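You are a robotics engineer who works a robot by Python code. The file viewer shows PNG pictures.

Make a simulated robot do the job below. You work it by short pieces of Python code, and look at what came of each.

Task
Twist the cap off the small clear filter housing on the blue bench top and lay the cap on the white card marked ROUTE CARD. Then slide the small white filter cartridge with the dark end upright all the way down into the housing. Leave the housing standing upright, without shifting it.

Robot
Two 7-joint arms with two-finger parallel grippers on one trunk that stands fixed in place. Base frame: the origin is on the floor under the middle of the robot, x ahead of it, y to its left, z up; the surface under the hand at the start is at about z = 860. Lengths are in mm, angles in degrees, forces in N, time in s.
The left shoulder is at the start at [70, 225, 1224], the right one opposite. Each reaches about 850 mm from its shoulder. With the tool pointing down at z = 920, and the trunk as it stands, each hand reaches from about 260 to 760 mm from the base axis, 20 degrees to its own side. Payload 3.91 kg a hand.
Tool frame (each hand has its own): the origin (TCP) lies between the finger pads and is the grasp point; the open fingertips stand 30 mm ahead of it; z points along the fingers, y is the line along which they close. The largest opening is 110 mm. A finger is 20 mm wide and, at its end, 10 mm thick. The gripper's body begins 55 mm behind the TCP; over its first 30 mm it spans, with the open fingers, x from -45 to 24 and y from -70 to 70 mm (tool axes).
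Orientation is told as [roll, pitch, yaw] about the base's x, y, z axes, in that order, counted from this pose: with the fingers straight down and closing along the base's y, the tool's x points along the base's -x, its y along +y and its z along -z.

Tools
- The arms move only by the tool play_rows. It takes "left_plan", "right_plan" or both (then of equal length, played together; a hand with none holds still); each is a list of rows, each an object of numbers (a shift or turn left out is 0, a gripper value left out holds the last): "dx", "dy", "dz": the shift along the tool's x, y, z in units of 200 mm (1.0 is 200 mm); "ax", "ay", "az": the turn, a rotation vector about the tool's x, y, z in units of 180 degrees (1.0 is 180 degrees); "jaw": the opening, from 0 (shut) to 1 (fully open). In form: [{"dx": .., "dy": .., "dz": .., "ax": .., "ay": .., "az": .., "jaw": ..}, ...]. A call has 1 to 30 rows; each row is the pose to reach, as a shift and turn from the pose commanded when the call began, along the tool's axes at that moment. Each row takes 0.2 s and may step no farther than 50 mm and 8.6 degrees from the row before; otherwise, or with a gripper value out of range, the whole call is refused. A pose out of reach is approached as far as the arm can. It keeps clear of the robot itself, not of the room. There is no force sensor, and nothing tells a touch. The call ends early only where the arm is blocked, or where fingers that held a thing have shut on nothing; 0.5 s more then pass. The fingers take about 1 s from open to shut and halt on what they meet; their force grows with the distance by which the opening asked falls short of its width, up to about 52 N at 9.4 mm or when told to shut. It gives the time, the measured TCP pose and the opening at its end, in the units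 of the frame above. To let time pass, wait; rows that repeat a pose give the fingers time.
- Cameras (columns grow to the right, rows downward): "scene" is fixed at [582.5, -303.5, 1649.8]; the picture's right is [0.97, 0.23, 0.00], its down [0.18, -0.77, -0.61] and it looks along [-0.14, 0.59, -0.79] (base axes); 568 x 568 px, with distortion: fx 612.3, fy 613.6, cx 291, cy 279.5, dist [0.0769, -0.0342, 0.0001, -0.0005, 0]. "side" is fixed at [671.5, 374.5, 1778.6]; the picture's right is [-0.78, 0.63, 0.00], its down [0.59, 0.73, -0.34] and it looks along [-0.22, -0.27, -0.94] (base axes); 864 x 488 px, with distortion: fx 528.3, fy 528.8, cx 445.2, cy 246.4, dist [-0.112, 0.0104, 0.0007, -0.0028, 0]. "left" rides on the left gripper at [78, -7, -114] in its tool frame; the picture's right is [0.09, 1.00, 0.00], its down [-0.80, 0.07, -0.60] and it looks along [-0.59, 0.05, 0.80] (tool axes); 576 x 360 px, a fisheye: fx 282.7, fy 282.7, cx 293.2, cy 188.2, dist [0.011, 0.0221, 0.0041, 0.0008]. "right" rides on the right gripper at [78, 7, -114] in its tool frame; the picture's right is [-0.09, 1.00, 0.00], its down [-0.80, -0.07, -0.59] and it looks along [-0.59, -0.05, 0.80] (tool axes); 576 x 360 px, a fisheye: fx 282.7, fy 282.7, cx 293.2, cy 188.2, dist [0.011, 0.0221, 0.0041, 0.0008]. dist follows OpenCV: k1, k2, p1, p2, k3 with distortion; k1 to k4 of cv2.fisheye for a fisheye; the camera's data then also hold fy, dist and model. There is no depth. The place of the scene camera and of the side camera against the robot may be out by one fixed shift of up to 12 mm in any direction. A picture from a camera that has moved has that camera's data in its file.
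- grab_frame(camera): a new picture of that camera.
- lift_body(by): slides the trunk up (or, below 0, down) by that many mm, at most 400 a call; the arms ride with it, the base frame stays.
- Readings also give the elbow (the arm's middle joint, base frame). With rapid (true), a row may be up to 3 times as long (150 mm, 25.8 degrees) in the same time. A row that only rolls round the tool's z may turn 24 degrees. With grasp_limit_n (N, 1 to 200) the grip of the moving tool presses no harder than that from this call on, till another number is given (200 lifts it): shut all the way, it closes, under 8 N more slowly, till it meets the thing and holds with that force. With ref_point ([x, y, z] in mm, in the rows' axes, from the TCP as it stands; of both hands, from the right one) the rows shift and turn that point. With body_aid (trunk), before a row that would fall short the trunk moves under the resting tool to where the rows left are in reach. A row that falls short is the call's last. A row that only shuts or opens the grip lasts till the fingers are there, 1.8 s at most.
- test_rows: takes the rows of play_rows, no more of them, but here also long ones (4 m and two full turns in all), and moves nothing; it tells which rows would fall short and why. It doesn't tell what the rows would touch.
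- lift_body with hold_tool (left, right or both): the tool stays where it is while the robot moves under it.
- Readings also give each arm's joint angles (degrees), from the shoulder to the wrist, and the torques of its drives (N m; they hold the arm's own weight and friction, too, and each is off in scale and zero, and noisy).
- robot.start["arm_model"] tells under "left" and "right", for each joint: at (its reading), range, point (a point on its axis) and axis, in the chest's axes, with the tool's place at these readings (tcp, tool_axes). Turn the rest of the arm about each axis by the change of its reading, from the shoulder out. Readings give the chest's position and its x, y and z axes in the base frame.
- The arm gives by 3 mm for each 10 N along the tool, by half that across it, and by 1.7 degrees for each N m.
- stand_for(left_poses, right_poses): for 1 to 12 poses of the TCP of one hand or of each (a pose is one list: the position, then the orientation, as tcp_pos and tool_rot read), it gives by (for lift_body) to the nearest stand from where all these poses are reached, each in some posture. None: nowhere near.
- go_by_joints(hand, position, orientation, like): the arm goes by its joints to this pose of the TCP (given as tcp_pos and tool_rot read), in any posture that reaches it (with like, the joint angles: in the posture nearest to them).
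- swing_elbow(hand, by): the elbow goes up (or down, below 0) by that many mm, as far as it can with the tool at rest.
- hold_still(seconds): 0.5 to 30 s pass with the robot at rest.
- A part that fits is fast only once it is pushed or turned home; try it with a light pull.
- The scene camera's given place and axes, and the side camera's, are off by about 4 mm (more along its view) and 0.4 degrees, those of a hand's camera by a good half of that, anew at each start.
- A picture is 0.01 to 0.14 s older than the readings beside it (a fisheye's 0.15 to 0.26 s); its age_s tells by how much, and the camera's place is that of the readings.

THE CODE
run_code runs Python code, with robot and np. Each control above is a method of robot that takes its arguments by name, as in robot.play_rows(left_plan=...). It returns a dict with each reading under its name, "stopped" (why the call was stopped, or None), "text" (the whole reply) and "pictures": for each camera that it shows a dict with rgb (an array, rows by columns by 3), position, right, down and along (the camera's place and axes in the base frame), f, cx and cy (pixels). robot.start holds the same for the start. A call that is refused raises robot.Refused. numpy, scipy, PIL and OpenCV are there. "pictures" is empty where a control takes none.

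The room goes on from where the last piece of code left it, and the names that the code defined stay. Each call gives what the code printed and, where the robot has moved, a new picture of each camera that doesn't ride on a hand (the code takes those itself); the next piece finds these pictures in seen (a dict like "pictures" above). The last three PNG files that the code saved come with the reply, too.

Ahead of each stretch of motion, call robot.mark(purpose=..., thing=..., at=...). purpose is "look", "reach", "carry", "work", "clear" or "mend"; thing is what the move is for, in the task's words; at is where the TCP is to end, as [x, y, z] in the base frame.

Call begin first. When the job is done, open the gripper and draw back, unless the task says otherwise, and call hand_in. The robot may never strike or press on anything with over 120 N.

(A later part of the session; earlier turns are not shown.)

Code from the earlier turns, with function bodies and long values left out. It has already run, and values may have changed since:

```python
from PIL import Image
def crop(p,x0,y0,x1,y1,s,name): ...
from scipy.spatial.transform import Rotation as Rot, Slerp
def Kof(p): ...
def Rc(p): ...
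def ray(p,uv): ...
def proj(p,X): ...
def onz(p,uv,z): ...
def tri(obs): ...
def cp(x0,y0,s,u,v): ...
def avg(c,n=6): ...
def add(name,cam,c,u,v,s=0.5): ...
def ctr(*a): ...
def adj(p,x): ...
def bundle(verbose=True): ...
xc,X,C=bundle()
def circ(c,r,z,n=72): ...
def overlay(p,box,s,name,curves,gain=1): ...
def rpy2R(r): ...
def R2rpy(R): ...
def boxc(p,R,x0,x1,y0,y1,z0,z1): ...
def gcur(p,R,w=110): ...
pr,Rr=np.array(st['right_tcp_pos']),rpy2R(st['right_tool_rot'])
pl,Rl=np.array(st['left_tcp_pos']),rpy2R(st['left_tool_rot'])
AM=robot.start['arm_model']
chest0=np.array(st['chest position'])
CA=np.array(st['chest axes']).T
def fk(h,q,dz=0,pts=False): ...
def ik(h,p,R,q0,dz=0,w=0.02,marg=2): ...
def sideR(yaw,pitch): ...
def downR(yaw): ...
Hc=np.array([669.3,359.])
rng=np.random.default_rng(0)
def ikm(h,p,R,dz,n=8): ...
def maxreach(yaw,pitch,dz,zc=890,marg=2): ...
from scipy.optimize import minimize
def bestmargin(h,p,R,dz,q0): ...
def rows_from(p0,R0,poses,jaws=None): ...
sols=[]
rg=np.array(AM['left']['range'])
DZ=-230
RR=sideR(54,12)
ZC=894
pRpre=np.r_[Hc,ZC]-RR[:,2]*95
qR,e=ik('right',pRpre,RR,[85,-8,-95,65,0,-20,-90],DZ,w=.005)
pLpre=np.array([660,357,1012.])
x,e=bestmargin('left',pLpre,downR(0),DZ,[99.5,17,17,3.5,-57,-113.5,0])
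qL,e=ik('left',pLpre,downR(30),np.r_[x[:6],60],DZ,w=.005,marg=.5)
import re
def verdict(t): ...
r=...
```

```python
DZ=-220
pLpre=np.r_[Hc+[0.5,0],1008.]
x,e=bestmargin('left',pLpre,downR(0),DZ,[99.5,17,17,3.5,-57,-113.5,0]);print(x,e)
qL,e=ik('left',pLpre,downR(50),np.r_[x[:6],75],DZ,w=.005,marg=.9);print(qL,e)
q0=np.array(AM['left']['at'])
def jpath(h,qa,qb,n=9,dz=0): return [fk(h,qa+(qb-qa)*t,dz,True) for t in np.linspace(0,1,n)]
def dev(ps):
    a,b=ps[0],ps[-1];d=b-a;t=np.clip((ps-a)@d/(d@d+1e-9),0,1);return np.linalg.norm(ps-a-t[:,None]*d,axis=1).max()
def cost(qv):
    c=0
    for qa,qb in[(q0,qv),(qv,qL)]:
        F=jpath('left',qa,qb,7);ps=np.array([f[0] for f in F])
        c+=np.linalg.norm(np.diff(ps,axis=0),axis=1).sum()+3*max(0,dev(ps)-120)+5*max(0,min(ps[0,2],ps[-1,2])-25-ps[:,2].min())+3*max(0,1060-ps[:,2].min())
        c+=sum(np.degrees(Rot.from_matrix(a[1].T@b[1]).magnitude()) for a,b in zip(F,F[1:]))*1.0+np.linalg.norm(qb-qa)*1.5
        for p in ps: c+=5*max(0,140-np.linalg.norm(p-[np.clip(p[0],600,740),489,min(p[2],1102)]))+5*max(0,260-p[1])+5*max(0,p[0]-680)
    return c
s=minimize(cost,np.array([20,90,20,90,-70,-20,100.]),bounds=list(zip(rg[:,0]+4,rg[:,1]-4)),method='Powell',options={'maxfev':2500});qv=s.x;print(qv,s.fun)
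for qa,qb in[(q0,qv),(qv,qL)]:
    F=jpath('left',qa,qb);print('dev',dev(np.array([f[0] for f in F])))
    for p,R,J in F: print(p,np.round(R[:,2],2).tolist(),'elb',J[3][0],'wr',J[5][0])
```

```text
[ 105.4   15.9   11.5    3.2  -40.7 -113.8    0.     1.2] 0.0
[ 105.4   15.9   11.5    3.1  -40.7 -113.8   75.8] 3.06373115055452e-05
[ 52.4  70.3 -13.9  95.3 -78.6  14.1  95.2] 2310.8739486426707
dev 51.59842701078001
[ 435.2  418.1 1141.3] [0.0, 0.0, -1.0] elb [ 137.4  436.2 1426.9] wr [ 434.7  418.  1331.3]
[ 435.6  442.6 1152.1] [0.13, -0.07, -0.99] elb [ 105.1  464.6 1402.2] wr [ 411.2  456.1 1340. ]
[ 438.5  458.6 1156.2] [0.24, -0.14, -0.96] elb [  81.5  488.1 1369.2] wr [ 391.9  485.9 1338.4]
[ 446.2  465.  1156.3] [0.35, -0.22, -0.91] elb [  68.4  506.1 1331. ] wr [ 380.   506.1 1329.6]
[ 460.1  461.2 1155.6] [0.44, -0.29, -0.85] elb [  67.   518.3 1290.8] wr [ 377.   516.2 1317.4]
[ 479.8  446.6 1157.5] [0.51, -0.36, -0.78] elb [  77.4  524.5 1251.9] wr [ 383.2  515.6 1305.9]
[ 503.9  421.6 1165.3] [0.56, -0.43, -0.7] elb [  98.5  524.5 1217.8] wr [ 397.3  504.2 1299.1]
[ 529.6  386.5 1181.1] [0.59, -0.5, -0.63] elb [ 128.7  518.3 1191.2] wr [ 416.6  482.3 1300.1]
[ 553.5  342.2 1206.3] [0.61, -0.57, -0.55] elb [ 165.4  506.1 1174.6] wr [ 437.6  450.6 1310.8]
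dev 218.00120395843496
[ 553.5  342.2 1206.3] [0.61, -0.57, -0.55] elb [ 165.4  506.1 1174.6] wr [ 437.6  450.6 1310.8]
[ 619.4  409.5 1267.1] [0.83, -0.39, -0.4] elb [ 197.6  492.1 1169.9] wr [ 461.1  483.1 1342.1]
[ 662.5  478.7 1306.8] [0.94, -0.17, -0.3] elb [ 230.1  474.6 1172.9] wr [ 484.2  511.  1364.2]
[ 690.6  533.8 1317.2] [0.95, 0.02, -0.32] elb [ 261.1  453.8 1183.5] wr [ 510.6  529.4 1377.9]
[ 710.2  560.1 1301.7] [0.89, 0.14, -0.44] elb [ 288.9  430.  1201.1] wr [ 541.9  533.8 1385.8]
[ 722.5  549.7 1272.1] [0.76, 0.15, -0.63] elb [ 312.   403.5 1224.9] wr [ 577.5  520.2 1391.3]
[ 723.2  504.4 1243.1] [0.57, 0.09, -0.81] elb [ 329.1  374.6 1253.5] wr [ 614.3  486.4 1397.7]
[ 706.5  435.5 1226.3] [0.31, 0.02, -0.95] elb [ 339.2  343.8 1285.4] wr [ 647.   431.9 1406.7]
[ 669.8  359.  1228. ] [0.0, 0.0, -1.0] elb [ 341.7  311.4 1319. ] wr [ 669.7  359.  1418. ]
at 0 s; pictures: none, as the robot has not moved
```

```python
_ax={h:np.array(AM[h]['axis'])/np.linalg.norm(AM[h]['axis'],axis=1)[:,None] for h in AM};_pt={h:np.array(AM[h]['point']) for h in AM}
def fkv(h,Q,dz=0):
    Q=np.atleast_2d(Q);n=len(Q);R=np.tile(np.eye(3),(n,1,1));t=np.zeros((n,3));J=[]
    for i in range(7):
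        p=_pt[h][i];J.append((R@p+t)@CA.T+chest0+[0,0,dz])
        Ri=Rot.from_rotvec(np.radians(Q[:,i]-AM[h]['at'][i])[:,None]*_ax[h][i]).as_matrix()
        t=np.einsum('nij,nj->ni',R,p-Ri@p)+t;R=R@Ri
    return (R@np.array(AM[h]['tcp'])+t)@CA.T+chest0+[0,0,dz],CA@R@np.array(AM[h]['tool_axes']).T,J
def cost(v,qend):
    qs=[q0]+list(v.reshape(-1,7))+[qend];c=0
    for qa,qb in zip(qs,qs[1:]):
        ps,Rs,_=fkv('left',qa+(qb-qa)*np.linspace(0,1,11)[:,None])
        c+=np.linalg.norm(np.diff(ps,axis=0),axis=1).sum()+.2*max(0,dev(ps)-130)**2+.5*max(0,min(ps[0,2],ps[-1,2])-25-ps[:,2].min())**2+.2*max(0,1040-ps[:,2].min())**2
        c+=np.degrees(Rot.from_matrix(Rs[:-1].transpose(0,2,1)@Rs[1:]).magnitude()).sum()+np.linalg.norm(qb-qa)*1.5
        g=np.c_[np.clip(ps[:,0],600,740),np.full(11,489),np.minimum(ps[:,2],1102)]
        c+=.2*(np.maximum(0,140-np.linalg.norm(ps-g,axis=1))**2+np.maximum(0,240-ps[:,1])**2+np.maximum(0,ps[:,0]-680)**2).sum()
    return c
for nv in [1,2]:
  res=[]
  for k in range(5):
    v0=np.concatenate([q0+(qL-q0)*(i+1)/(nv+1)+rng.normal(0,25,7) for i in range(nv)])
    b=list(zip(rg[:,0]+4,rg[:,1]-4))*nv
    s=minimize(cost,np.clip(v0,*np.array(b).T),args=(qL,),bounds=b,method='L-BFGS-B',options={'maxiter':80});res.append((s.fun,s.x))
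  res.sort(key=lambda r:r[0]);print([(round(a),b) for a,b in res[:3]])
  qs=[q0]+list(res[0][1].reshape(-1,7))+[qL]
  if nv==1: qs1=qs
  else: qs2=qs
  for qa,qb in zip(qs,qs[1:]):
    F=jpath('left',qa,qb,7);print('dev',dev(np.array([f[0] for f in F])))
    for p,R,J in F: print(p,np.round(R[:,2],2).tolist(),'elb',J[3][0],'wr',J[5][0])
```

```text
[(1177, array([  58.8,   22. ,   17. ,   91.4,  -80. , -110.7,   79.9])), (1177, array([  58.8,   22. ,   17. ,   91.4,  -80. , -110.7,   79.9])), (1177, array([  58.8,   22. ,   17. ,   91.4,  -80. , -110.7,   79.9]))]
dev 124.8823550751884
[ 435.2  418.1 1141.3] [0.0, 0.0, -1.0] elb [ 137.4  436.2 1426.9] wr [ 434.7  418.  1331.3]
[ 474.2  492.6 1164.8] [0.38, 0.1, -0.92] elb [  92.   493.5 1357.7] wr [ 402.8  473.  1339.8]
[ 503.2  552.1 1184.1] [0.62, 0.24, -0.75] elb [  81.   522.4 1268. ] wr [ 386.2  506.2 1326.5]
[ 526.6  587.2 1195.2] [0.71, 0.39, -0.59] elb [ 109.3  520.  1179.5] wr [ 392.2  512.6 1306.8]
[ 550.4  589.1 1203.3] [0.69, 0.52, -0.5] elb [ 169.8  486.6 1113.5] wr [ 418.5  490.  1297.5]
[ 574.1  554.2 1221.1] [0.63, 0.61, -0.48] elb [ 245.9  425.5 1084.7] wr [ 453.6  439.  1312.4]
[ 587.3  487.  1261. ] [0.57, 0.65, -0.51] elb [ 315.7  343.3 1097.2] wr [ 479.4  363.4 1357. ]
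dev 55.21512800878411
[ 587.3  487.  1261. ] [0.57, 0.65, -0.51] elb [ 315.7  343.3 1097.2] wr [ 479.4  363.4 1357. ]
[ 624.   485.7 1251.2] [0.52, 0.55, -0.66] elb [ 332.6  338.1 1130.8] wr [ 525.7  381.8 1376.3]
[ 653.4  474.  1242.7] [0.45, 0.43, -0.78] elb [ 344.8  332.8 1166.7] wr [ 568.   392.7 1391.7]
[ 674.   453.2 1236.1] [0.36, 0.3, -0.88] elb [ 351.9  327.5 1204.2] wr [ 605.   395.5 1403.5]
[ 684.2  425.5 1231.7] [0.26, 0.19, -0.95] elb [ 353.9  322.2 1242.6] wr [ 635.3  390.2 1411.9]
[ 683.   393.2 1229.1] [0.13, 0.08, -0.99] elb [ 350.4  316.8 1281.1] wr [ 657.3  377.5 1416.7]
[ 669.8  359.  1228. ] [0.0, 0.0, -1.0] elb [ 341.7  311.4 1319. ] wr [ 669.7  359.  1418. ]
[(1095, array([  48.9,   41.6,   18.2,   91.5,  -80. ,  -64.8,   85.5,   75.8,   23.1,    7.3,   60. ,  -66.3, -110.3,   80.2])), (1111, array([  37.5,   63.9,   14.3,   94.9,  -80. ,  -37.9,   97.7,   68.5,   22.8,   10.4,   73.2,  -72.9, -110.5,   85. ])), (1113, array([  32.6,   84.8,    5.3,  105.8,  -80. ,   -9.5,  107.4,   63.5,   22.1,    7.3,   81.8,  -79.7, -111. ,   87.6]))]
dev 69.98950087711823
[ 435.2  418.1 1141.3] [0.0, 0.0, -1.0] elb [ 137.4  436.2 1426.9] wr [ 434.7  418.  1331.3]
[ 466.3  470.5 1164.7] [0.31, 0.03, -0.95] elb [  96.5  485.4 1372.1] wr [ 406.7  465.  1345.1]
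[ 492.8  514.6 1184.9] [0.56, 0.08, -0.83] elb [  79.1  515.8 1300.6] wr [ 387.   498.9 1341.9]
[ 517.5  545.9 1199.8] [0.72, 0.15, -0.68] elb [  89.6  525.3 1225. ] wr [ 381.6  516.6 1329.3]
[ 544.   559.1 1211.2] [0.8, 0.23, -0.56] elb [ 126.6  513.2 1158.4] wr [ 392.3  515.7 1316.9]
[ 573.8  550.  1224.3] [0.83, 0.29, -0.47] elb [ 183.2  480.4 1112.1] wr [ 415.8  495.  1314.3]
[ 604.4  516.8 1246.2] [0.84, 0.33, -0.43] elb [ 248.2  429.3 1093.4] wr [ 444.8  454.9 1328.8]
dev 26.202983074165687
[ 604.4  516.8 1246.2] [0.84, 0.33, -0.43] elb [ 248.2  429.3 1093.4] wr [ 444.8  454.9 1328.8]
[ 618.5  523.7 1243.6] [0.79, 0.37, -0.48] elb [ 266.8  416.6 1101.3] wr [ 467.9  452.6 1335.1]
[ 631.   524.6 1240.8] [0.73, 0.41, -0.54] elb [ 284.6  403.4 1111.7] wr [ 491.3  446.2 1343. ]
[ 641.5  520.  1239.3] [0.67, 0.44, -0.6] elb [ 301.3  389.6 1124.5] wr [ 514.5  435.8 1352.7]
[ 649.5  510.3 1240. ] [0.59, 0.47, -0.66] elb [ 316.5  375.3 1139.5] wr [ 536.8  421.4 1364.5]
[ 654.4  496.4 1243.8] [0.51, 0.49, -0.71] elb [ 329.9  360.4 1156.6] wr [ 557.7  403.3 1378.2]
[ 655.9  479.2 1251.4] [0.42, 0.51, -0.75] elb [ 341.3  345.2 1175.4] wr [ 576.6  381.7 1393.9]
dev 22.201117772183963
[ 655.9  479.2 1251.4] [0.42, 0.51, -0.75] elb [ 341.3  345.2 1175.4] wr [ 576.6  381.7 1393.9]
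[ 667.3  471.6 1244.6] [0.36, 0.43, -0.83] elb [ 346.8  339.7 1198.5] wr [ 598.3  390.6 1402.1]
[ 675.8  458.1 1238.6] [0.3, 0.33, -0.89] elb [ 350.1  334.1 1222.3] wr [ 618.1  394.7 1408.2]
[ 680.9  439.2 1233.8] [0.24, 0.24, -0.94] elb [ 351.3  328.5 1246.4] wr [ 635.6  393.6 1412.6]
[ 681.9  415.8 1230.4] [0.17, 0.15, -0.97] elb [ 350.4  322.8 1270.7] wr [ 650.4  387.1 1415.6]
[ 678.3  388.7 1228.5] [0.09, 0.07, -0.99] elb [ 347.1  317.1 1295. ] wr [ 662.   375.4 1417.4]
[ 669.8  359.  1228. ] [0.0, 0.0, -1.0] elb [ 341.7  311.4 1319. ] wr [ 669.7  359.  1418. ]
at 0 s; pictures: none, as the robot has not moved
```

```python
qv=np.array([57,25,17,91,-77,-96,81.])
for qa,qb in[(q0,qv),(qv,qL)]:
    ps=fkv('left',qa+(qb-qa)*np.linspace(0,1,21)[:,None])[0];print(dev(ps),ps.min(0),ps.max(0))
S={}
def show(r):
    S.update({k:v for k,v in r.items() if k not in('pictures',)})
    print('t',r.get('clock'),'stopped',r['stopped'],'chest',r.get('chest position'))
    for h in['left','right']: print(' ',h,r[h+'_tcp_pos'],r[h+'_tool_rot'],'w',r[h+'_gripper_width'],'q',r[h+'_joint angles'],'tau',r[h+'_joint torques'],'elb',r[h+'_elbow'])
    extra=[l for l in r['text'].split('\n') if not l.startswith(('left_','right_','clock','chest','trunk travel'))]
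    if extra: print('  ',extra)
robot.mark(purpose='reach',thing='cap of the filter housing',at=[669.8,359,1228])
p,R=fk('left',qv)
r=robot.go_by_joints(hand='left',position=p.tolist(),orientation=R2rpy(R).tolist(),like=qv.tolist());show(r)
if np.abs(np.array(r['left_joint angles'])-qv).max()<12:
    r=robot.go_by_joints(hand='left',position=(pLpre-[0,0,DZ]).tolist(),orientation=[0,0,50],like=qL.tolist());show(r)
```

```text
119.44793683483995 [ 435.2  418.1 1141.3] [ 613.4  576.3 1255.5]
60.36636507360251 [ 613.4  359.  1226.1] [ 694.7  482.5 1255.5]
t 3.0 stopped None chest [4.2, 2.6, 1223.9]
  left [613.9, 476.5, 1254.0] [-4.1, -59.7, 40.7] w 110.2 q [-43.7, 116.9, 64.7, 92.8, -74.4, -31.4, 146.8] tau [14.14, 7.17, 8.61, -3.29, 0.77, -0.66, 0.05] elb [180.8, 482.1, 1329.8]
  right [375.3, 40.3, 1243.6] [-0.1, 0.2, 0.2] w 109.9 q [147.5, 4.7, -102.2, 90.9, -83.8, 57.0, 172.8] tau [11.83, 5.53, 3.87, -6.42, 0.03, -0.01, -0.08] elb [236.6, -230.1, 1474.3]
at 3 s; pictures: scene, side
```

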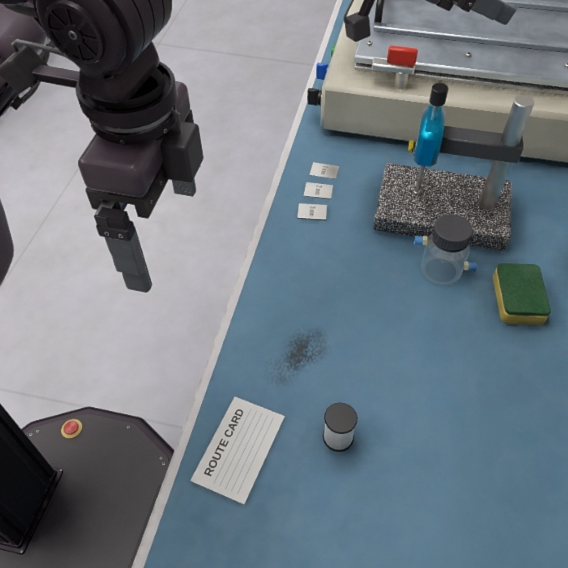

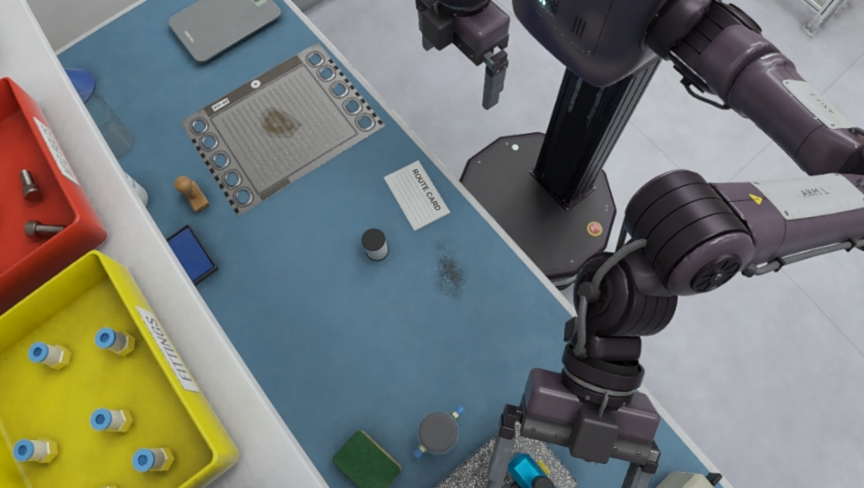

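```python
print(r['text'])
qc=np.array(S['left_joint angles']);print(fk('left',qc)[0])
p,R=fk('left',qv)
fam=[]
for k in range(60):
    q,e=ik('left',p,R,rng.uniform(rg[:,0],rg[:,1]),0,w=.001,marg=.1)
    if e<.1: fam.append(q)
fam.sort(key=lambda q:np.linalg.norm(q-qv))
def pinfo(h,qa,qb,dz=0):
    ps=fkv(h,qa+(qb-qa)*np.linspace(0,1,31)[:,None],dz)[0];return round(dev(ps)),round(min(ps[0,2],ps[-1,2])-ps[:,2].min()),ps.min(0),ps.max(0)
for q in fam: print(q,round(np.linalg.norm(q-qv)),pinfo('left',q0,q)[:2],pinfo('left',qc,q)[:2])
print(pinfo('left',qc,qL))
L1=avg('left');Image.fromarray(L1['rgb']).resize((1152,720),Image.BICUBIC).save('a.png')
```

```text
clock: 3.0
left_tcp_pos: [613.9, 476.5, 1254.0]
left_tool_rot: [-4.1, -59.7, 40.7]
left_gripper_width: 110.2
left_joint angles: [-43.7, 116.9, 64.7, 92.8, -74.4, -31.4, 146.8]
left_joint torques: [14.14, 7.17, 8.61, -3.29, 0.77, -0.66, 0.05]
left_elbow: [180.8, 482.1, 1329.8]
right_tcp_pos: [375.3, 40.3, 1243.6]
right_tool_rot: [-0.1, 0.2, 0.2]
right_gripper_width: 109.9
right_joint angles: [147.5, 4.7, -102.2, 90.9, -83.8, 57.0, 172.8]
right_joint torques: [11.83, 5.53, 3.87, -6.42, 0.03, -0.01, -0.08]
right_elbow: [236.6, -230.1, 1474.3]
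trunk travel left (down, up): [-719.0, 221.0]
chest position: [4.2, 2.6, 1223.9]
chest axes: [[1.0, 0.0, -0.0035], [0.0, 1.0, -0.0019], [0.0035, 0.0019, 1.0]]
[ 608.5  474.9 1257.2]
[ 57.1  25.   17.   90.9 -77.3 -96.   81.3] 0 (120, 0) (297, 90)
[ 58.   24.6  17.4  90.1 -80.6 -96.6  83.9] 5 (124, 0) (301, 94)
[ 52.2  26.4  15.   95.3 -56.5 -94.   64.7] 27 (97, 0) (277, 72)
[ 51.6  26.6  14.6  95.8 -53.6 -93.9  62.4] 31 (95, 0) (274, 69)
[ 46.5  28.8   8.6  99.8 -17.2 -92.7  34.7] 77 (81, 0) (253, 44)
[ 46.   29.5   6.6 100.1  -8.3 -92.6  28.1] 89 (85, 0) (250, 39)
[ 45.8  30.1   4.9 100.2  -0.8 -92.6  22.5] 98 (90, 0) (248, 35)
[ 46.1  31.2   1.3 100.   13.  -92.7  12.3] 115 (103, 0) (249, 29)
[100.9  64.4 -68.2  89.2 -83.9 -45.5 137.5] 129 (169, 36) (239, 92)
[100.9  64.4 -68.2  89.2 -83.9 -45.5 137.5] 129 (169, 36) (239, 92)
[100.9  64.4 -68.2  89.2 -83.9 -45.5 137.5] 129 (169, 36) (239, 92)
[100.9  64.4 -68.2  89.2 -83.9 -45.5 137.5] 129 (169, 36) (239, 92)
[100.9  64.4 -68.2  89.2 -83.9 -45.5 137.5] 129 (169, 36) (239, 92)
[100.9  64.4 -68.2  89.2 -83.9 -45.5 137.5] 129 (169, 36) (239, 92)
[103.   64.7 -71.1  89.4 -83.3 -44.6 138. ] 132 (170, 39) (238, 94)
[ 47.7  32.7  -4.2  98.7  31.9 -93.   -1.8] 139 (127, 0) (254, 22)
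[ 47.9  32.8  -4.8  98.5  33.9 -93.1  -3.3] 142 (130, 0) (255, 22)
[ 48.1  32.9  -5.2  98.3  35.1 -93.1  -4.2] 143 (131, 0) (256, 22)
[110.9  65.3 -81.8  90.  -81.  -41.4 139.8] 144 (171, 50) (237, 100)
[-27.2 124.9  38.4  93.8 -64.3 -21.9 153. ] 168 (30, 0) (9, 1)
[-25.8 126.1  35.9  94.  -63.2 -20.8 153.9] 169 (29, 0) (11, 1)
[-52.2 115.6  75.5  91.2 -75.9 -34.7 143.7] 177 (61, 1) (1, 0)
[-15.8 143.7  10.9  96.8 -46.9  -8.6 166.7] 188 (29, 0) (49, 13)
[-15.2 146.9   7.5  97.2 -43.9  -6.8 169. ] 192 (29, 0) (57, 16)
[-15.2 146.9   7.5  97.2 -43.9  -6.8 169. ] 192 (29, 0) (57, 16)
[ 59.4  36.6 -22.   89.2  83.9 -97.2 -42.5] 207 (221, 0) (305, 21)
[ 59.4  36.6 -22.   89.2  83.9 -97.2 -42.5] 207 (221, 0) (305, 21)
[ 59.4  36.6 -22.   89.2  83.9 -97.2 -42.5] 207 (221, 0) (305, 21)
[  81.3  -19.4   43.1   91.3   75.5  -34.2 -100.1] 251 (422, 0) (455, 64)
[  83.4  -21.1   46.5   91.8   73.7  -32.  -101.6] 253 (436, 0) (465, 67)
[  85.8  -22.9   50.2   92.2   71.6  -29.5 -103.2] 254 (452, 0) (476, 70)
[  85.8  -22.9   50.2   92.2   71.6  -29.5 -103.2] 254 (452, 0) (476, 70)
[ 144.6  -21.4  130.1   99.5   20.8    1.7 -142.6] 303 (709, 32) (760, 231)
[ 149.4  -17.1  137.4   99.9   14.     3.  -147.7] 309 (725, 61) (786, 253)
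[ 155.2   -9.9  146.9  100.2    3.9    3.9 -155.2] 316 (746, 104) (820, 282)
[ 155.2   -9.9  146.9  100.2    3.9    3.9 -155.2] 316 (746, 104) (820, 282)
(491, 231, array([341.7, 359. , 997.2]), array([ 673.3,  876.5, 1357.3]))
at 3 s; pictures: a.png
```

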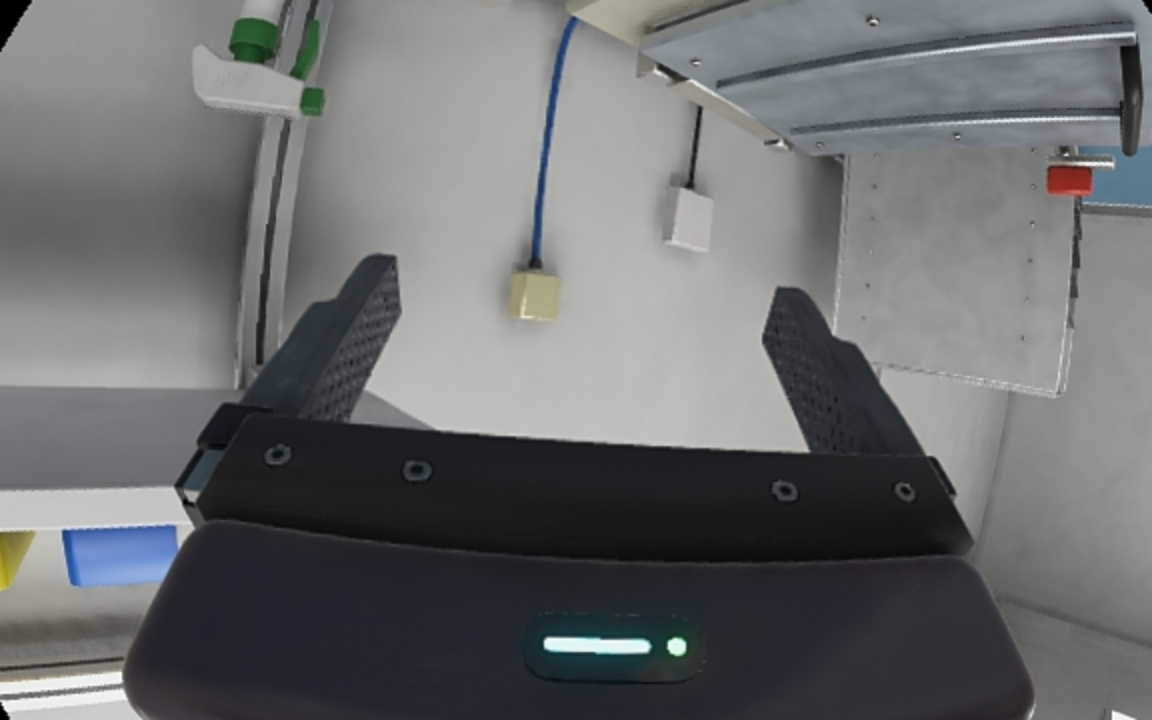

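```python
n_=np.cross(ray(C['sd'],(325,487)),ray(C['sd'],(57,55)))
for uv in [(10,245),(10,265),(85,242),(85,262)]:
    d=ray(L1,uv);t=(C['sd']['position']-L1['position'])@n_/(d@n_);print('shelf',L1['position']+t*d)
q0=qc.copy()
def cost(v,qend):
    qs=[q0]+list(v.reshape(-1,7))+[qend];c=0
    for qa,qb in zip(qs,qs[1:]):
        ps,Rs,_=fkv('left',qa+(qb-qa)*np.linspace(0,1,11)[:,None])
        c+=np.linalg.norm(np.diff(ps,axis=0),axis=1).sum()+.4*max(0,dev(ps)-150)**2+1*max(0,min(ps[0,2],ps[-1,2])-15-ps[:,2].min())**2+.2*max(0,1040-ps[:,2].min())**2
        c+=np.degrees(Rot.from_matrix(Rs[:-1].transpose(0,2,1)@Rs[1:]).magnitude()).sum()+np.linalg.norm(qb-qa)*1.5
        g=np.c_[np.clip(ps[:,0],600,740),np.full(11,489),np.minimum(ps[:,2],1102)]
        c+=.2*(np.maximum(0,150-np.linalg.norm(ps-g,axis=1))**2+np.maximum(0,220-ps[:,1])**2+np.maximum(0,ps[:,0]-680)**2).sum()
    return c
res=[]
for k in range(12):
    v0=q0+(qL-q0)*rng.uniform(.3,.8)+rng.normal(0,35,7)
    b=list(zip(rg[:,0]+10,rg[:,1]-10))
    s=minimize(cost,np.clip(v0,*np.array(b).T),args=(qL,),bounds=b,method='L-BFGS-B',options={'maxiter':80});res.append((s.fun,s.x))
res.sort(key=lambda r:r[0])
for a,b in res: print(round(a),b,fk('left',b)[0],pinfo('left',qc,b),pinfo('left',b,qL)[:2])
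```

```text
shelf [ 761.4  313.1 1332.9]
shelf [ 757.9  311.8 1348.8]
shelf [ 762.   379.  1332.1]
shelf [ 758.3  377.7 1348.9]
1379 [ 48.1  33.8  23.5 117.4 -62.9 -98.3  79.9] [ 483.2  512.6 1353.8] (152, 0, array([ 450.5,  474.9, 1257.2]), array([ 608.5,  652.8, 1353.8])) (112, 0)
1379 [ 48.1  33.8  23.5 117.4 -62.9 -98.3  79.9] [ 483.2  512.6 1353.8] (152, 0, array([ 450.5,  474.9, 1257.2]), array([ 608.5,  652.8, 1353.8])) (112, 0)
1379 [ 48.1  33.8  23.5 117.4 -62.9 -98.3  79.9] [ 483.2  512.6 1353.8] (152, 0, array([ 450.5,  474.9, 1257.2]), array([ 608.5,  652.8, 1353.8])) (112, 0)
1379 [ 48.1  33.8  23.5 117.4 -62.9 -98.3  79.9] [ 483.2  512.6 1353.8] (152, 0, array([ 450.5,  474.9, 1257.2]), array([ 608.5,  652.8, 1353.8])) (112, 0)
1379 [ 48.1  33.8  23.5 117.4 -62.9 -98.3  79.9] [ 483.2  512.6 1353.8] (152, 0, array([ 450.5,  474.9, 1257.2]), array([ 608.5,  652.8, 1353.8])) (112, 0)
1402 [ 66.3  67.6 -12.6  93.2 -74.  -59.5 106.6] [ 562.5  564.1 1353.7] (141, 0, array([ 480.7,  474.9, 1257.2]), array([ 608.5,  666. , 1353.7])) (105, 0)
1402 [ 66.3  67.6 -12.6  93.2 -74.  -59.5 106.6] [ 562.5  564.1 1353.7] (141, 0, array([ 480.7,  474.9, 1257.2]), array([ 608.5,  666. , 1353.7])) (105, 0)
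1402 [ 66.3  67.6 -12.6  93.2 -74.  -59.5 106.6] [ 562.5  564.1 1353.7] (141, 0, array([ 480.7,  474.9, 1257.2]), array([ 608.5,  666. , 1353.7])) (105, 0)
1402 [ 66.3  67.6 -12.6  93.2 -74.  -59.5 106.6] [ 562.5  564.1 1353.7] (141, 0, array([ 480.7,  474.9, 1257.2]), array([ 608.5,  666. , 1353.7])) (105, 0)
1402 [ 66.3  67.6 -12.6  93.2 -74.  -59.5 106.6] [ 562.5  564.1 1353.7] (141, 0, array([ 480.7,  474.9, 1257.2]), array([ 608.5,  666. , 1353.7])) (105, 0)
1402 [ 66.3  67.6 -12.6  93.2 -74.  -59.5 106.6] [ 562.5  564.1 1353.7] (141, 0, array([ 480.7,  474.9, 1257.2]), array([ 608.5,  666. , 1353.7])) (105, 0)
1402 [ 66.3  67.6 -12.6  93.2 -74.  -59.5 106.6] [ 562.5  564.1 1353.7] (141, 0, array([ 480.7,  474.9, 1257.2]), array([ 608.5,  666. , 1353.7])) (105, 0)
at 3 s; pictures: none, as the robot has not moved
```

```python
pc,Rcur=fk('left',qc)
def legpen(qa,qb,dmax=160,smax=20):
    ps,Rs,_=fkv('left',qa+(qb-qa)*np.linspace(0,1,13)[:,None])
    c=.4*max(0,dev(ps)-dmax)**2+1*max(0,min(ps[0,2],ps[-1,2])-smax-ps[:,2].min())**2+.2*max(0,1120-ps[:,2].min())**2
    g=np.c_[np.clip(ps[:,0],600,740),np.full(13,489),np.minimum(ps[:,2],1102)]
    c+=.2*(np.maximum(0,130-np.linalg.norm(ps-g,axis=1))**2+np.maximum(0,220-ps[:,1])**2+np.maximum(0,ps[:,0]-690)**2).sum()
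    return c,np.linalg.norm(np.diff(ps,axis=0),axis=1).sum()
def costB(q):
    p,R=fkv('left',q)[:2];c,l=legpen(q,qL)
    return c+l+np.linalg.norm(p[0]-pc)+2*np.linalg.norm(q-qc)
res=[]
for k in range(10):
    b=list(zip(rg[:,0]+5,rg[:,1]-5));b[1]=(105,140)
    s=minimize(costB,np.clip(qc+rng.normal(0,35,7),*np.array(b).T),bounds=b,method='L-BFGS-B',options={'maxiter':100});res.append((s.fun,s.x))
res.sort(key=lambda r:r[0])
for a,b in res: print(round(a),b,fk('left',b)[0],np.round(fk('left',b)[1][:,2],2).tolist(),pinfo('left',b,qL))
```

```text
1136 [ 47.7 105.  -23.4 105.6 -65.5 -30.6 146.8] [ 474.3  619.1 1261.6] [0.66, 0.62, -0.43] (161, 8, array([ 474.3,  359. , 1220.3]), array([ 675.5,  757.5, 1352.6]))
1136 [ 47.7 105.  -23.4 105.6 -65.5 -30.6 146.8] [ 474.3  619.1 1261.6] [0.66, 0.62, -0.43] (161, 8, array([ 474.3,  359. , 1220.3]), array([ 675.5,  757.5, 1352.6]))
1136 [ 47.7 105.  -23.4 105.6 -65.5 -30.6 146.8] [ 474.3  619.1 1261.6] [0.66, 0.62, -0.43] (161, 8, array([ 474.3,  359. , 1220.3]), array([ 675.5,  757.5, 1352.6]))
1136 [ 47.7 105.  -23.4 105.6 -65.5 -30.6 146.8] [ 474.3  619.1 1261.6] [0.66, 0.62, -0.43] (161, 8, array([ 474.3,  359. , 1220.3]), array([ 675.5,  757.5, 1352.6]))
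1136 [ 47.7 105.  -23.4 105.6 -65.5 -30.6 146.8] [ 474.3  619.1 1261.6] [0.66, 0.62, -0.43] (161, 8, array([ 474.3,  359. , 1220.3]), array([ 675.5,  757.5, 1352.6]))
1136 [ 47.7 105.  -23.4 105.6 -65.5 -30.6 146.8] [ 474.3  619.1 1261.6] [0.66, 0.62, -0.43] (161, 8, array([ 474.3,  359. , 1220.3]), array([ 675.5,  757.5, 1352.6]))
1868 [109.9 105.   14.8   7.  -79.  -48.1 146.9] [ 126.9  900.5 1194.6] [0.87, 0.42, -0.25] (161, 0, array([ 126.9,  359. , 1194.6]), array([ 669.8,  900.5, 1231.1]))
1868 [109.9 105.   14.8   7.  -79.  -48.1 146.9] [ 126.9  900.5 1194.6] [0.87, 0.42, -0.25] (161, 0, array([ 126.9,  359. , 1194.6]), array([ 669.8,  900.5, 1231.1]))
5606 [ 28.8 105.  -43.6 122.6 -79.   99.  146.8] [ 227.2  265.8 1140.5] [-0.39, -0.92, 0.09] (245, 33, array([ 227.2,  265.8, 1108. ]), array([ 729.7,  592.7, 1294.2]))
5607 [ 29.3 105.  -44.  122.4 -79.   99.1 162.8] [ 228.3  266.8 1140.7] [-0.38, -0.92, 0.09] (245, 32, array([ 228.3,  266.8, 1108.2]), array([ 729.8,  592.5, 1294.6]))
at 3 s; pictures: none, as the robot has not moved
```

```python
def ikv(h,p,R,n=300,dz=0):
    rgh=np.array(AM[h]['range']);Q=rng.uniform(rgh[:,0],rgh[:,1],(n,7))
    def err(Q):
        a,B,_=fkv(h,Q,dz);return np.c_[(p-a)/200,Rot.from_matrix(R@B.transpose(0,2,1)).as_rotvec()]
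    for it in range(50):
        e=err(Q);J=np.stack([(e-err(Q+np.eye(7)[i]*.01))/np.radians(.01) for i in range(7)],2)
        d=np.einsum('nji,nj->ni',J,np.linalg.solve(J@J.transpose(0,2,1)+.003*np.eye(6),e[...,None])[...,0])
        d*=np.minimum(1,.5/np.abs(d).max(1))[:,None];Q=np.clip(Q+np.degrees(d),rgh[:,0],rgh[:,1])
    return Q[np.linalg.norm(err(Q),axis=1)<.002]
def valid(qa,qb): i=pinfo('left',qa,qb);return i[0]<195 and i[1]<47
for v in [[66,68,-13,93,-74,-60,107],[55,90,-25,100,-68,-35,135],[48,105,-23,106,-65,-31,135],[60,75,-15,100,-65,-50,120],[50,70,0,105,-65,-55,120],[45,80,0,110,-60,-50,120],[70,80,-25,100,-65,-45,120]]:
    v=np.array(v,float);p,R=fk('left',v);F=ikv('left',p,R)
    F=F[np.argsort(np.linalg.norm(F-v,axis=1))]
    print(v,p,np.round(R[:,2],2).tolist(),pinfo('left',qc,v)[:2],pinfo('left',v,qL),len(F))
    print('   ',''.join(('.' if not valid(qc,q) else ('G' if valid(q,qL) else 'x')) for q in F))
```

```text
[ 66.  68. -13.  93. -74. -60. 107.] [ 561.3  568.3 1349.8] [0.75, 0.6, -0.26] (138, 0) (103, 0, array([ 561.3,  359. , 1228. ]), array([ 679.5,  640.7, 1363.5])) 183
    GGGGGGGGGGGGGGGGGGGGGGGGGGGGGGGGGGGxxxxxxxxxxxxGxxxxxxxGxxxGxxxGxGxGxxxxxxxxxxxxxxxxGGxGxGxGGGxxGGGxxG.Gx.xGGG.GGG...xGxxGxxxGGGG......................................................
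[ 55.  90. -25. 100. -68. -35. 135.] [ 530.1  587.9 1242.6] [0.73, 0.51, -0.46] (55, 0) (146, 2, array([ 530.1,  359. , 1225.5]), array([ 678.5,  704. , 1328.3])) 160
    GGGGGGxxxxxxxxGxxxxxxxxxxxxxxxxxxxxxxxxxxxxxxxxxxxxGGGGGGGGGGGGGxGxGGGGGxGxxGxGGGGxxxGxxxxxxGGGGxxxxxGGGGGGGGGG.................................................
[ 48. 105. -23. 106. -65. -31. 135.] [ 476.   616.1 1268.6] [0.67, 0.62, -0.41] (44, 0) (162, 7, array([ 476.,  359., 1221.]), array([ 675.4,  757.6, 1358.3])) 183
    GGGGGGGxxGxGxxGGGxxxxxxxxxxxxxxxxxxxxxxxxxxxxxxxxxxxxxGGGGGGGGGxGxGGGxGGxxxGxxxxxxGGGxGxxxxxxGGGGGGGGGGGGGGGGGGGGGGGGGGGGGGGGGGGGG.....................................................
[ 60.  75. -15. 100. -65. -50. 120.] [ 568.2  538.7 1341.5] [0.83, 0.51, -0.21] (117, 0) (126, 0, array([ 568.2,  359. , 1228. ]), array([ 680.6,  658.9, 1373. ])) 192
    GGGGGGGGGGGGGGGGGGGGGGGGGGGGGGGGGGGGGGxxxxxxGxGxGxxxGxGxGxGxxGGxGGxxxGxxxxxxGxxxxxxxxxxxxxxGxxxxxxxxGGxGxxxxxGxGxGxxxGxxGxxxxxxG................................................................
[ 50.  70.   0. 105. -65. -55. 120.] [ 555.5  521.5 1359. ] [0.85, 0.51, -0.13] (116, 0) (157, 3, array([ 555.5,  359. , 1225.3]), array([ 682.6,  653.5, 1370.7])) 179
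    GGGGGGGGGGGGGGGGGGGGGGGGGGGxxxGGGxxGxGGxxxGxGxGGGxGxGxxGxxxxxxGxxxxGxxxGxGxGGxxxxxxxxxxxxGxGGGGxxxxxGGxxGGxGGGGGGGGGxxxxGxGGxGxxGGxGxxxxxxx........................................
[ 45.  80.   0. 110. -60. -50. 120.] [ 537.5  515.2 1374.1] [0.86, 0.5, -0.06] (81, 0) (193, 6, array([ 537. ,  359. , 1222.4]), array([ 679.9,  691.8, 1396.5])) 190
    GGGGGGGGGGGxxGxGxxxGGGGGGGxxGGxGxxGGGGGGGxGGxxxGGGGGxxxxGGxxxxxxxxxxxxxxxxxGxxxxxxxxGGGxGxxGxGGGxGxxxGxGGxGGGxGxGGxxGxxxxxxxGxGGGxGGGxxxxxGGxxxxxxxxxGGG......................................
[ 70.  80. -25. 100. -65. -45. 120.] [ 555.3  546.4 1361.6] [0.84, 0.5, -0.19] (108, 0) (128, 0, array([ 555.3,  359. , 1228. ]), array([ 679. ,  666.2, 1412.1])) 184
    GGGGGGGGGGGGGGGGGGGGGGGGxxGxxxxxxxxGxxxxxGxxxxGxxxxxGxGxGxxxxGxxGxxxxxxxxxxxxxxxxxxxxGxxGxxxxGGGGxxxxGxxGGGxxxxxGGGGxGGGGGGGxxGGxGGxxG..................................................
at 3 s; pictures: none, as the robot has not moved
```

```python
qv=np.array([60,75,-15,100,-65,-50,120.])
robot.mark(purpose='reach',thing='cap of the filter housing',at=[669.8,359,1228])
p,R=fk('left',qv)
r=robot.go_by_joints(hand='left',position=p.tolist(),orientation=R2rpy(R).tolist(),like=qv.tolist());show(r)
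qn=np.array(r['left_joint angles']);inf=pinfo('left',qn,qL);print(inf)
if valid(qn,qL) and inf[3][0]<700:
    r=robot.go_by_joints(hand='left',position=(pLpre-[0,0,DZ]).tolist(),orientation=[0,0,50],like=qL.tolist());show(r)
```

```text
t 5.6 stopped None chest [3.5, 3.2, 1223.1]
  left [568.0, 539.4, 1341.1] [-51.6, -70.2, 85.0] w 110.2 q [8.9, 119.3, 6.7, 104.0, -44.9, -26.8, 151.4] tau [9.84, 10.94, 8.2, -5.06, 0.96, -0.8, 0.12] elb [70.2, 484.0, 1376.7]
  right [374.0, 40.8, 1242.7] [-0.1, 0.2, 0.2] w 109.9 q [147.7, 4.6, -102.4, 90.5, -83.9, 57.3, 172.4] tau [11.57, 5.22, 4.4, -6.36, -0.01, -0.04, -0.06] elb [233.2, -230.1, 1475.4]
(342, 85, array([ 428. ,  359. , 1143.2]), array([ 673.6,  848.4, 1429.5]))
at 6 s; pictures: scene, side
```

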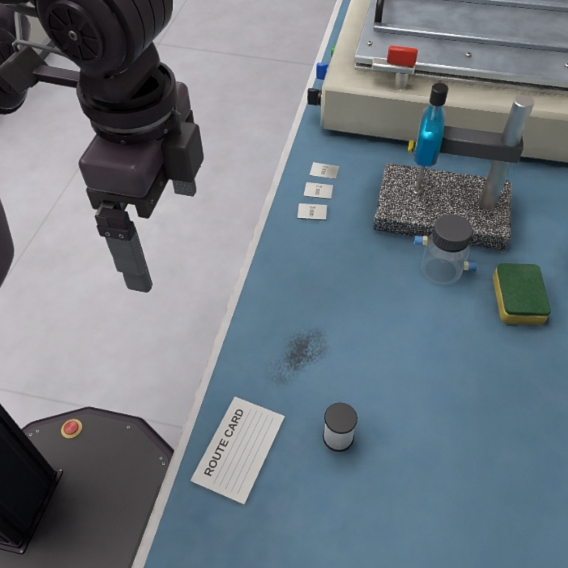

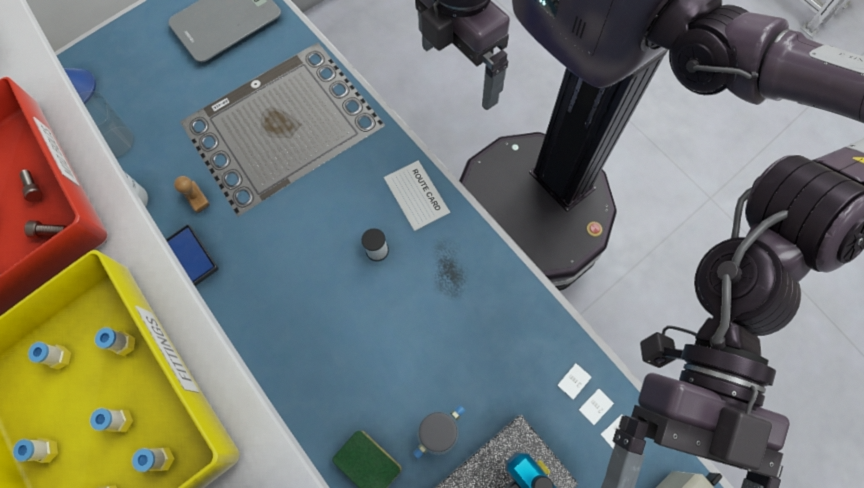

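```python
def cur(h): return np.array(S[h+'_tcp_pos'],float),rpy2R(S[h+'_tool_rot'])
p0,Rn=cur('left');print(np.round(Rn,2).tolist())
def sl(Ra,Rb,t): return Slerp([0,1],Rot.from_matrix([Ra,Rb]))(t).as_matrix()
def simpath(h,q,poses,dz=0,step=25):
    out=[];pa,Ra=fk(h,q,dz)
    for pb,Rb in poses:
        pb=np.array(pb,float);n=int(max(np.linalg.norm(pb-pa)/step,np.degrees(Rot.from_matrix(Ra.T@Rb).magnitude())/8))+1
        for t in np.linspace(0,1,n+1)[1:]: q,e=ik(h,pa+(pb-pa)*t,sl(Ra,Rb,t),q,dz,w=.05,marg=.1)
        out.append((q,round(e,1)));pa,Ra=pb,Rb
    return out
Rf=downR(50)
for via,t in [([520,480,1120],.1),([480,450,1100],.3),([450,420,1060],.5),([420,400,1020],.7),([500,400,1020],.3),([400,400,1000],1)]:
    poses=[(via,sl(Rn,Rf,t)),([560,350,1010],sl(Rn,Rf,(1+t)/2)),(pLpre,Rf),(pLpre+[0,0,220],Rf)]
    r=robot.test_rows(left_plan=rows_from(p0,Rn,poses));print(via,t,r['text'][:200])
    for o in simpath('left',qn,poses): print('     ',*o)
```

```text
[[-0.03, -0.55, 0.83], [-0.34, 0.79, 0.51], [-0.94, -0.27, -0.21]]
[520, 480, 1120] 0.1 left hand would fall short: row 2, 3, 4 (row 2: joint 5, 7 at its end (1 is at the shoulder); short by 36.0 mm and 7.0 degrees; another posture of the arm reaches the last pose; with body_aid the robo
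      [ 10.2 110.8 -19.3 124.8 -31.7 -48.6 154.3] 0.0
      [ 76.9  61.8 -70.9 102.5 -83.9 -36.8 171.9] 10.3
      [ 101.    13.4 -146.9   22.6  -74.3   53.5  152.2] 7.6
      [ 127.1   16.6 -146.9   35.9  -83.9   52.7  149.2] 53.8
[480, 450, 1100] 0.3 left hand would fall short: row 2, 3, 4 (row 2: joint 5, 7 at its end (1 is at the shoulder); short by 88.0 mm and 16.0 degrees; another posture of the arm reaches the last pose; with body_aid the rob
      [  9.8 110.2  -8.7 128.7 -58.1 -34.4 171.9] 0.0
      [-65.9 120.9  63.8  98.7 -71.5 -12.2 171.9] 23.7
      [-65.9 146.9  44.5  57.9 -64.   31.8 166.7] 43.3
      [-49.9 146.9  53.4  52.9 -83.9  32.  155.4] 78.7
[450, 420, 1060] 0.5 left hand would fall short: row 1, 2, 3, 4 (row 1: joint 5, 7 at its end (1 is at the shoulder); short by 35.0 mm and 4.0 degrees; another posture of the arm reaches the last pose; with body_aid the r
      [-33.4  90.9  45.2 127.  -83.3 -28.2 171.9] 6.0
      [-65.9 125.2  63.7  92.  -75.3  -3.  171.9] 15.9
      [-65.9 146.9  44.5  57.9 -64.   31.8 166.7] 43.3
      [-49.9 146.9  53.4  52.9 -83.9  32.  155.4] 78.7
[420, 400, 1020] 0.7 left hand would fall short: row 1, 2, 3, 4 (row 1: joint 5, 7 at its end (1 is at the shoulder); short by 104.0 mm and 15.0 degrees; another posture of the arm reaches the last pose; with body_aid the
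      [-25.2  93.1  32.7 124.2 -83.9 -14.1 171.9] 13.0
      [-65.9 129.2  62.5  85.7 -77.9   5.5 171.9] 5.3
      [-65.9 146.9  44.5  57.9 -64.   31.8 166.7] 43.3
      [-49.9 146.9  53.4  52.9 -83.9  32.  155.4] 78.7
[500, 400, 1020] 0.3 left hand would fall short: row 2, 3, 4 (row 2: joint 1, 7 at its end (1 is at the shoulder); short by 76.0 mm and 26.0 degrees; another posture of the arm reaches the last pose; with body_aid the rob
      [-65.9  99.4  59.  125.5 -62.2 -53.1 171.9] 1.2
      [-65.9 120.9  63.8  98.7 -71.5 -12.2 171.9] 23.7
      [-65.9 146.9  44.5  57.9 -64.   31.8 166.7] 43.3
      [-49.9 146.9  53.4  52.9 -83.9  32.  155.4] 78.7
[400, 400, 1000] 1 left hand would fall short: row 3, 4 (row 3: joint 1, 2 at its end (1 is at the shoulder); short by 62.0 mm and 0.0 degrees; another posture of the arm reaches the last pose; with body_aid the robot l
      [-28.4 109.   25.3 112.  -79.6  13.8 171.9] 0.0
      [-61.4 137.8  49.7  75.7 -75.6  25.  169.3] 0.0
      [-65.9 146.9  44.5  57.9 -64.   31.8 166.7] 43.3
      [-49.9 146.9  53.4  52.9 -83.9  32.  155.4] 78.7
at 6 s; pictures: scene, side
```

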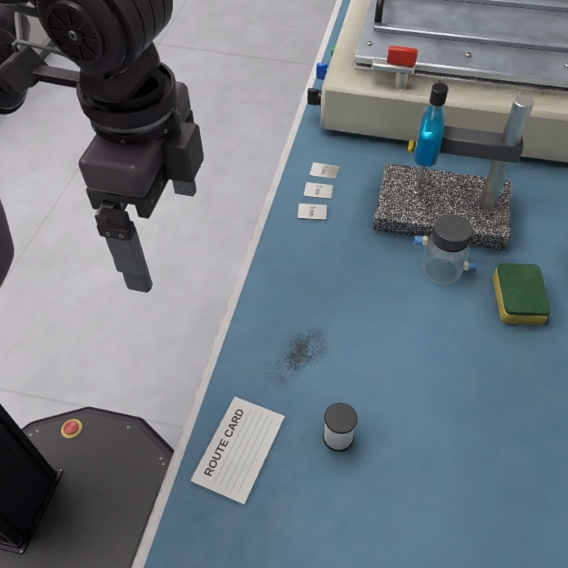

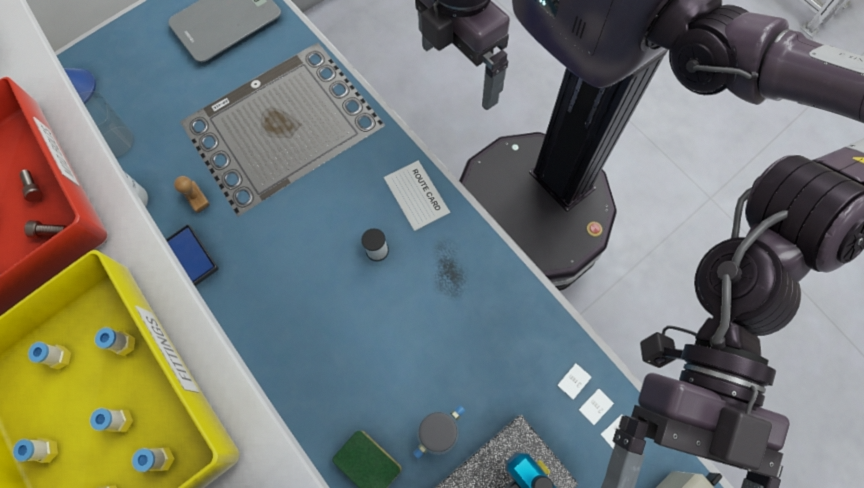

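```python
import time
t0=time.time();cand=[]
T=np.linspace(0,1,15)[:,None]
while time.time()-t0<25:
    v=rng.uniform([60,15,-50,5,-78,-108,50],[115,80,40,80,20,-40,130])
    a=fkv('left',np.vstack([qn+(v-qn)*T,v+(qL-v)*T]))[0];p1,p2=a[:15],a[15:]
    if dev(p1)>175 or dev(p2)>150 or min(p1[0,2],p1[-1,2])-p1[:,2].min()>35 or min(p2[0,2],p2[-1,2])-p2[:,2].min()>35: continue
    if a[:,0].max()>700 or a[:,2].min()<1130: continue
    g=np.c_[np.clip(a[:,0],600,740),np.full(30,489),np.minimum(a[:,2],1102)]
    if np.linalg.norm(a-g,axis=1).min()<95: continue
    cand.append((np.linalg.norm(np.diff(a,axis=0),axis=1).sum(),v))
cand.sort(key=lambda c:c[0]);print(len(cand))
good=[]
for l,v in cand[:150]:
    p,R,J=fk('left',v,0,True);F=ikv('left',p,R,100)
    nB=(F[:,1]>90).sum()
    if nB==0:
        F=F[np.argsort(np.linalg.norm(F-v,axis=1))];good.append(v)
        print(round(l),v,p,np.round(R[:,2],2).tolist(),'elb',J[3][0],pinfo('left',qn,v),pinfo('left',v,qL)[:2])
        print('   ',''.join(('.' if not valid(qn,q) else ('G' if valid(q,qL) else 'x')) for q in F))
    if len(good)>11 or time.time()-t0>55: break
```

```text
28804
582 [  60.1   19.4    4.8   78.7  -44.4 -101.4   84.6] [ 673.9  410.7 1207.4] [0.56, 0.41, -0.72] elb [ 324.6  326.6 1100.3] (140, 7, array([ 541.2,  410.7, 1199.9]), array([ 673.9,  654.5, 1354.2])) (30, 1)
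    GGGGGGGGGGGGGGGGGGGG.GGGGGGGGG......
608 [  70.7   26.1    2.4   74.8  -59.7 -103.3  105.2] [ 650.4  464.2 1293.3] [0.57, 0.56, -0.6] elb [ 330.4  357.9 1153.5] (146, 30, array([ 521. ,  464.2, 1263.8]), array([ 650.4,  673.3, 1363.2])) (41, 0)
    GGGGG....GGGGGGGGGGGGGG..................
612 [  65.5   36.     1.6   78.8  -43.4 -104.1   87.8] [ 604.7  545.3 1288.7] [0.44, 0.67, -0.6] elb [ 298.6  402.2 1141.5] (153, 5, array([ 515.6,  535.7, 1283.3]), array([ 604.7,  681.9, 1375.7])) (53, 1)
    GGGGGGGGGG......GGGGGGGGGGGGG..............
623 [  65.8   40.1  -20.4   79.4   -8.  -102.9   79.4] [ 635.5  504.7 1269.8] [0.39, 0.72, -0.57] elb [ 290.8  413.3 1144.8] (142, 4, array([ 537.8,  504.7, 1265.5]), array([ 635.5,  675.1, 1367.4])) (41, 2)
    GGGGGGGGGGGGG.........................
631 [  71.7   24.     2.9   70.3  -52.  -106.5  100.6] [ 656.9  461.9 1275.5] [0.5, 0.53, -0.69] elb [ 335.9  348.5 1156.9] (161, 25, array([ 518.6,  461.9, 1250.9]), array([ 656.9,  688.6, 1369.3])) (33, 0)
    GGGGGGGGG..GGGGGGGGGG.......................
634 [ 61.9  39.9  -8.1  75.6 -74.9 -93.4 116.6] [ 633.3  521.6 1205.2] [0.48, 0.69, -0.54] elb [ 283.7  415.7 1132.1] (164, 11, array([ 516.5,  521.6, 1194.1]), array([ 633.3,  676.6, 1347.6])) (34, 0)
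    GGGGGGGGGGGGGGGGGGGGGGGGGG.G.G.GGGGGGGG........
at 6 s; pictures: none, as the robot has not moved
```

```python
I3=np.eye(3);O=np.zeros(3)
def gpts(w=110): return np.vstack([boxc(O,I3,-24,24,-58,58,-105,-55),boxc(O,I3,-45,-24,-14,14,-105,-57),boxc(O,I3,-10,10,w/2,w/2+10,-55,30),boxc(O,I3,-10,10,-w/2-10,-w/2,-55,30),boxc(O,I3,-12,12,w/2,w/2+15,-55,10),boxc(O,I3,-12,12,-w/2-15,-w/2,-55,10),boxc(O,I3,62,106,-22,22,-150,-104)])[::4]
def boxdist(Pts,lo,hi): return np.linalg.norm(np.maximum(0,np.maximum(np.array(lo)-Pts,Pts-np.array(hi))),axis=-1).min()
OBS={'gauge':([585,455,940],[635,523,1055]),'knob':([597,475,1040],[625,503,1104]),'col':([630,472,880],[750,512,1102]),'granite':([549,422,858],[775,560,889]),'shelf':([757,-900,1330],[1100,650,1450]),'machine':([340,640,858],[950,1100,1040]),'sponge':([750,270,858],[830,380,890])}
def clear(ps,Rs,w=110):
    Pts=np.einsum('nij,kj->nki',Rs,gpts(w))+ps[:,None];return {k:round(boxdist(Pts,*b)) for k,b in OBS.items()},round(Pts[...,2].min()-858.5,1)
qv=good[0];p,R=fk('left',qv)
F=ikv('left',p,R,100);print(min(min(clear(*fkv('left',qn+(q-qn)*T)[:2])[0].values()) for q in F if valid(qn,q)),clear(*fkv('left',qn+(qv-qn)*T)[:2]))
mc=min(min(clear(*fkv('left',qn+(q-qn)*T)[:2])[0].values()) for q in F if valid(qn,q))
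if mc>20:
  robot.mark(purpose='reach',thing='cap of the filter housing',at=[669.8,359,1228])
  try:
    r=robot.go_by_joints(hand='left',position=p.tolist(),orientation=R2rpy(R).tolist(),like=qv.tolist());show(r)
    qn=np.array(r['left_joint angles']);inf=pinfo('left',qn,qL);print(inf)
    if valid(qn,qL) and inf[3][0]<715:
        r=robot.go_by_joints(hand='left',position=(pLpre-[0,0,DZ]).tolist(),orientation=[0,0,50],like=qL.tolist());show(r)
  except robot.Refused as e: print('REFUSED',e)
```

```text
37 ({'gauge': 97, 'knob': 48, 'col': 50, 'granite': 261, 'shelf': 79, 'machine': 124, 'sponge': 300}, np.float64(291.4))
t 9.7 stopped None chest [5.0, 1.5, 1225.1]
  left [673.0, 411.0, 1207.5] [-22.4, -39.2, 69.1] w 110.2 q [115.8, 45.3, -95.8, 69.2, -83.6, -25.4, 169.1] tau [18.34, -3.38, 7.22, -1.7, 0.52, -0.72, 0.16] elb [271.4, 425.9, 1315.7]
  right [373.5, 40.7, 1242.4] [-0.1, 0.2, 0.1] w 109.9 q [147.3, 4.7, -101.9, 90.8, -84.1, 56.8, 172.8] tau [10.95, 5.1, 4.54, -6.32, 0.0, -0.07, -0.06] elb [235.4, -230.8, 1472.8]
(228, 0, array([ 668.3,  359. , 1211.3]), array([ 718.7,  474.7, 1431.1]))
at 10 s; pictures: scene, side
```

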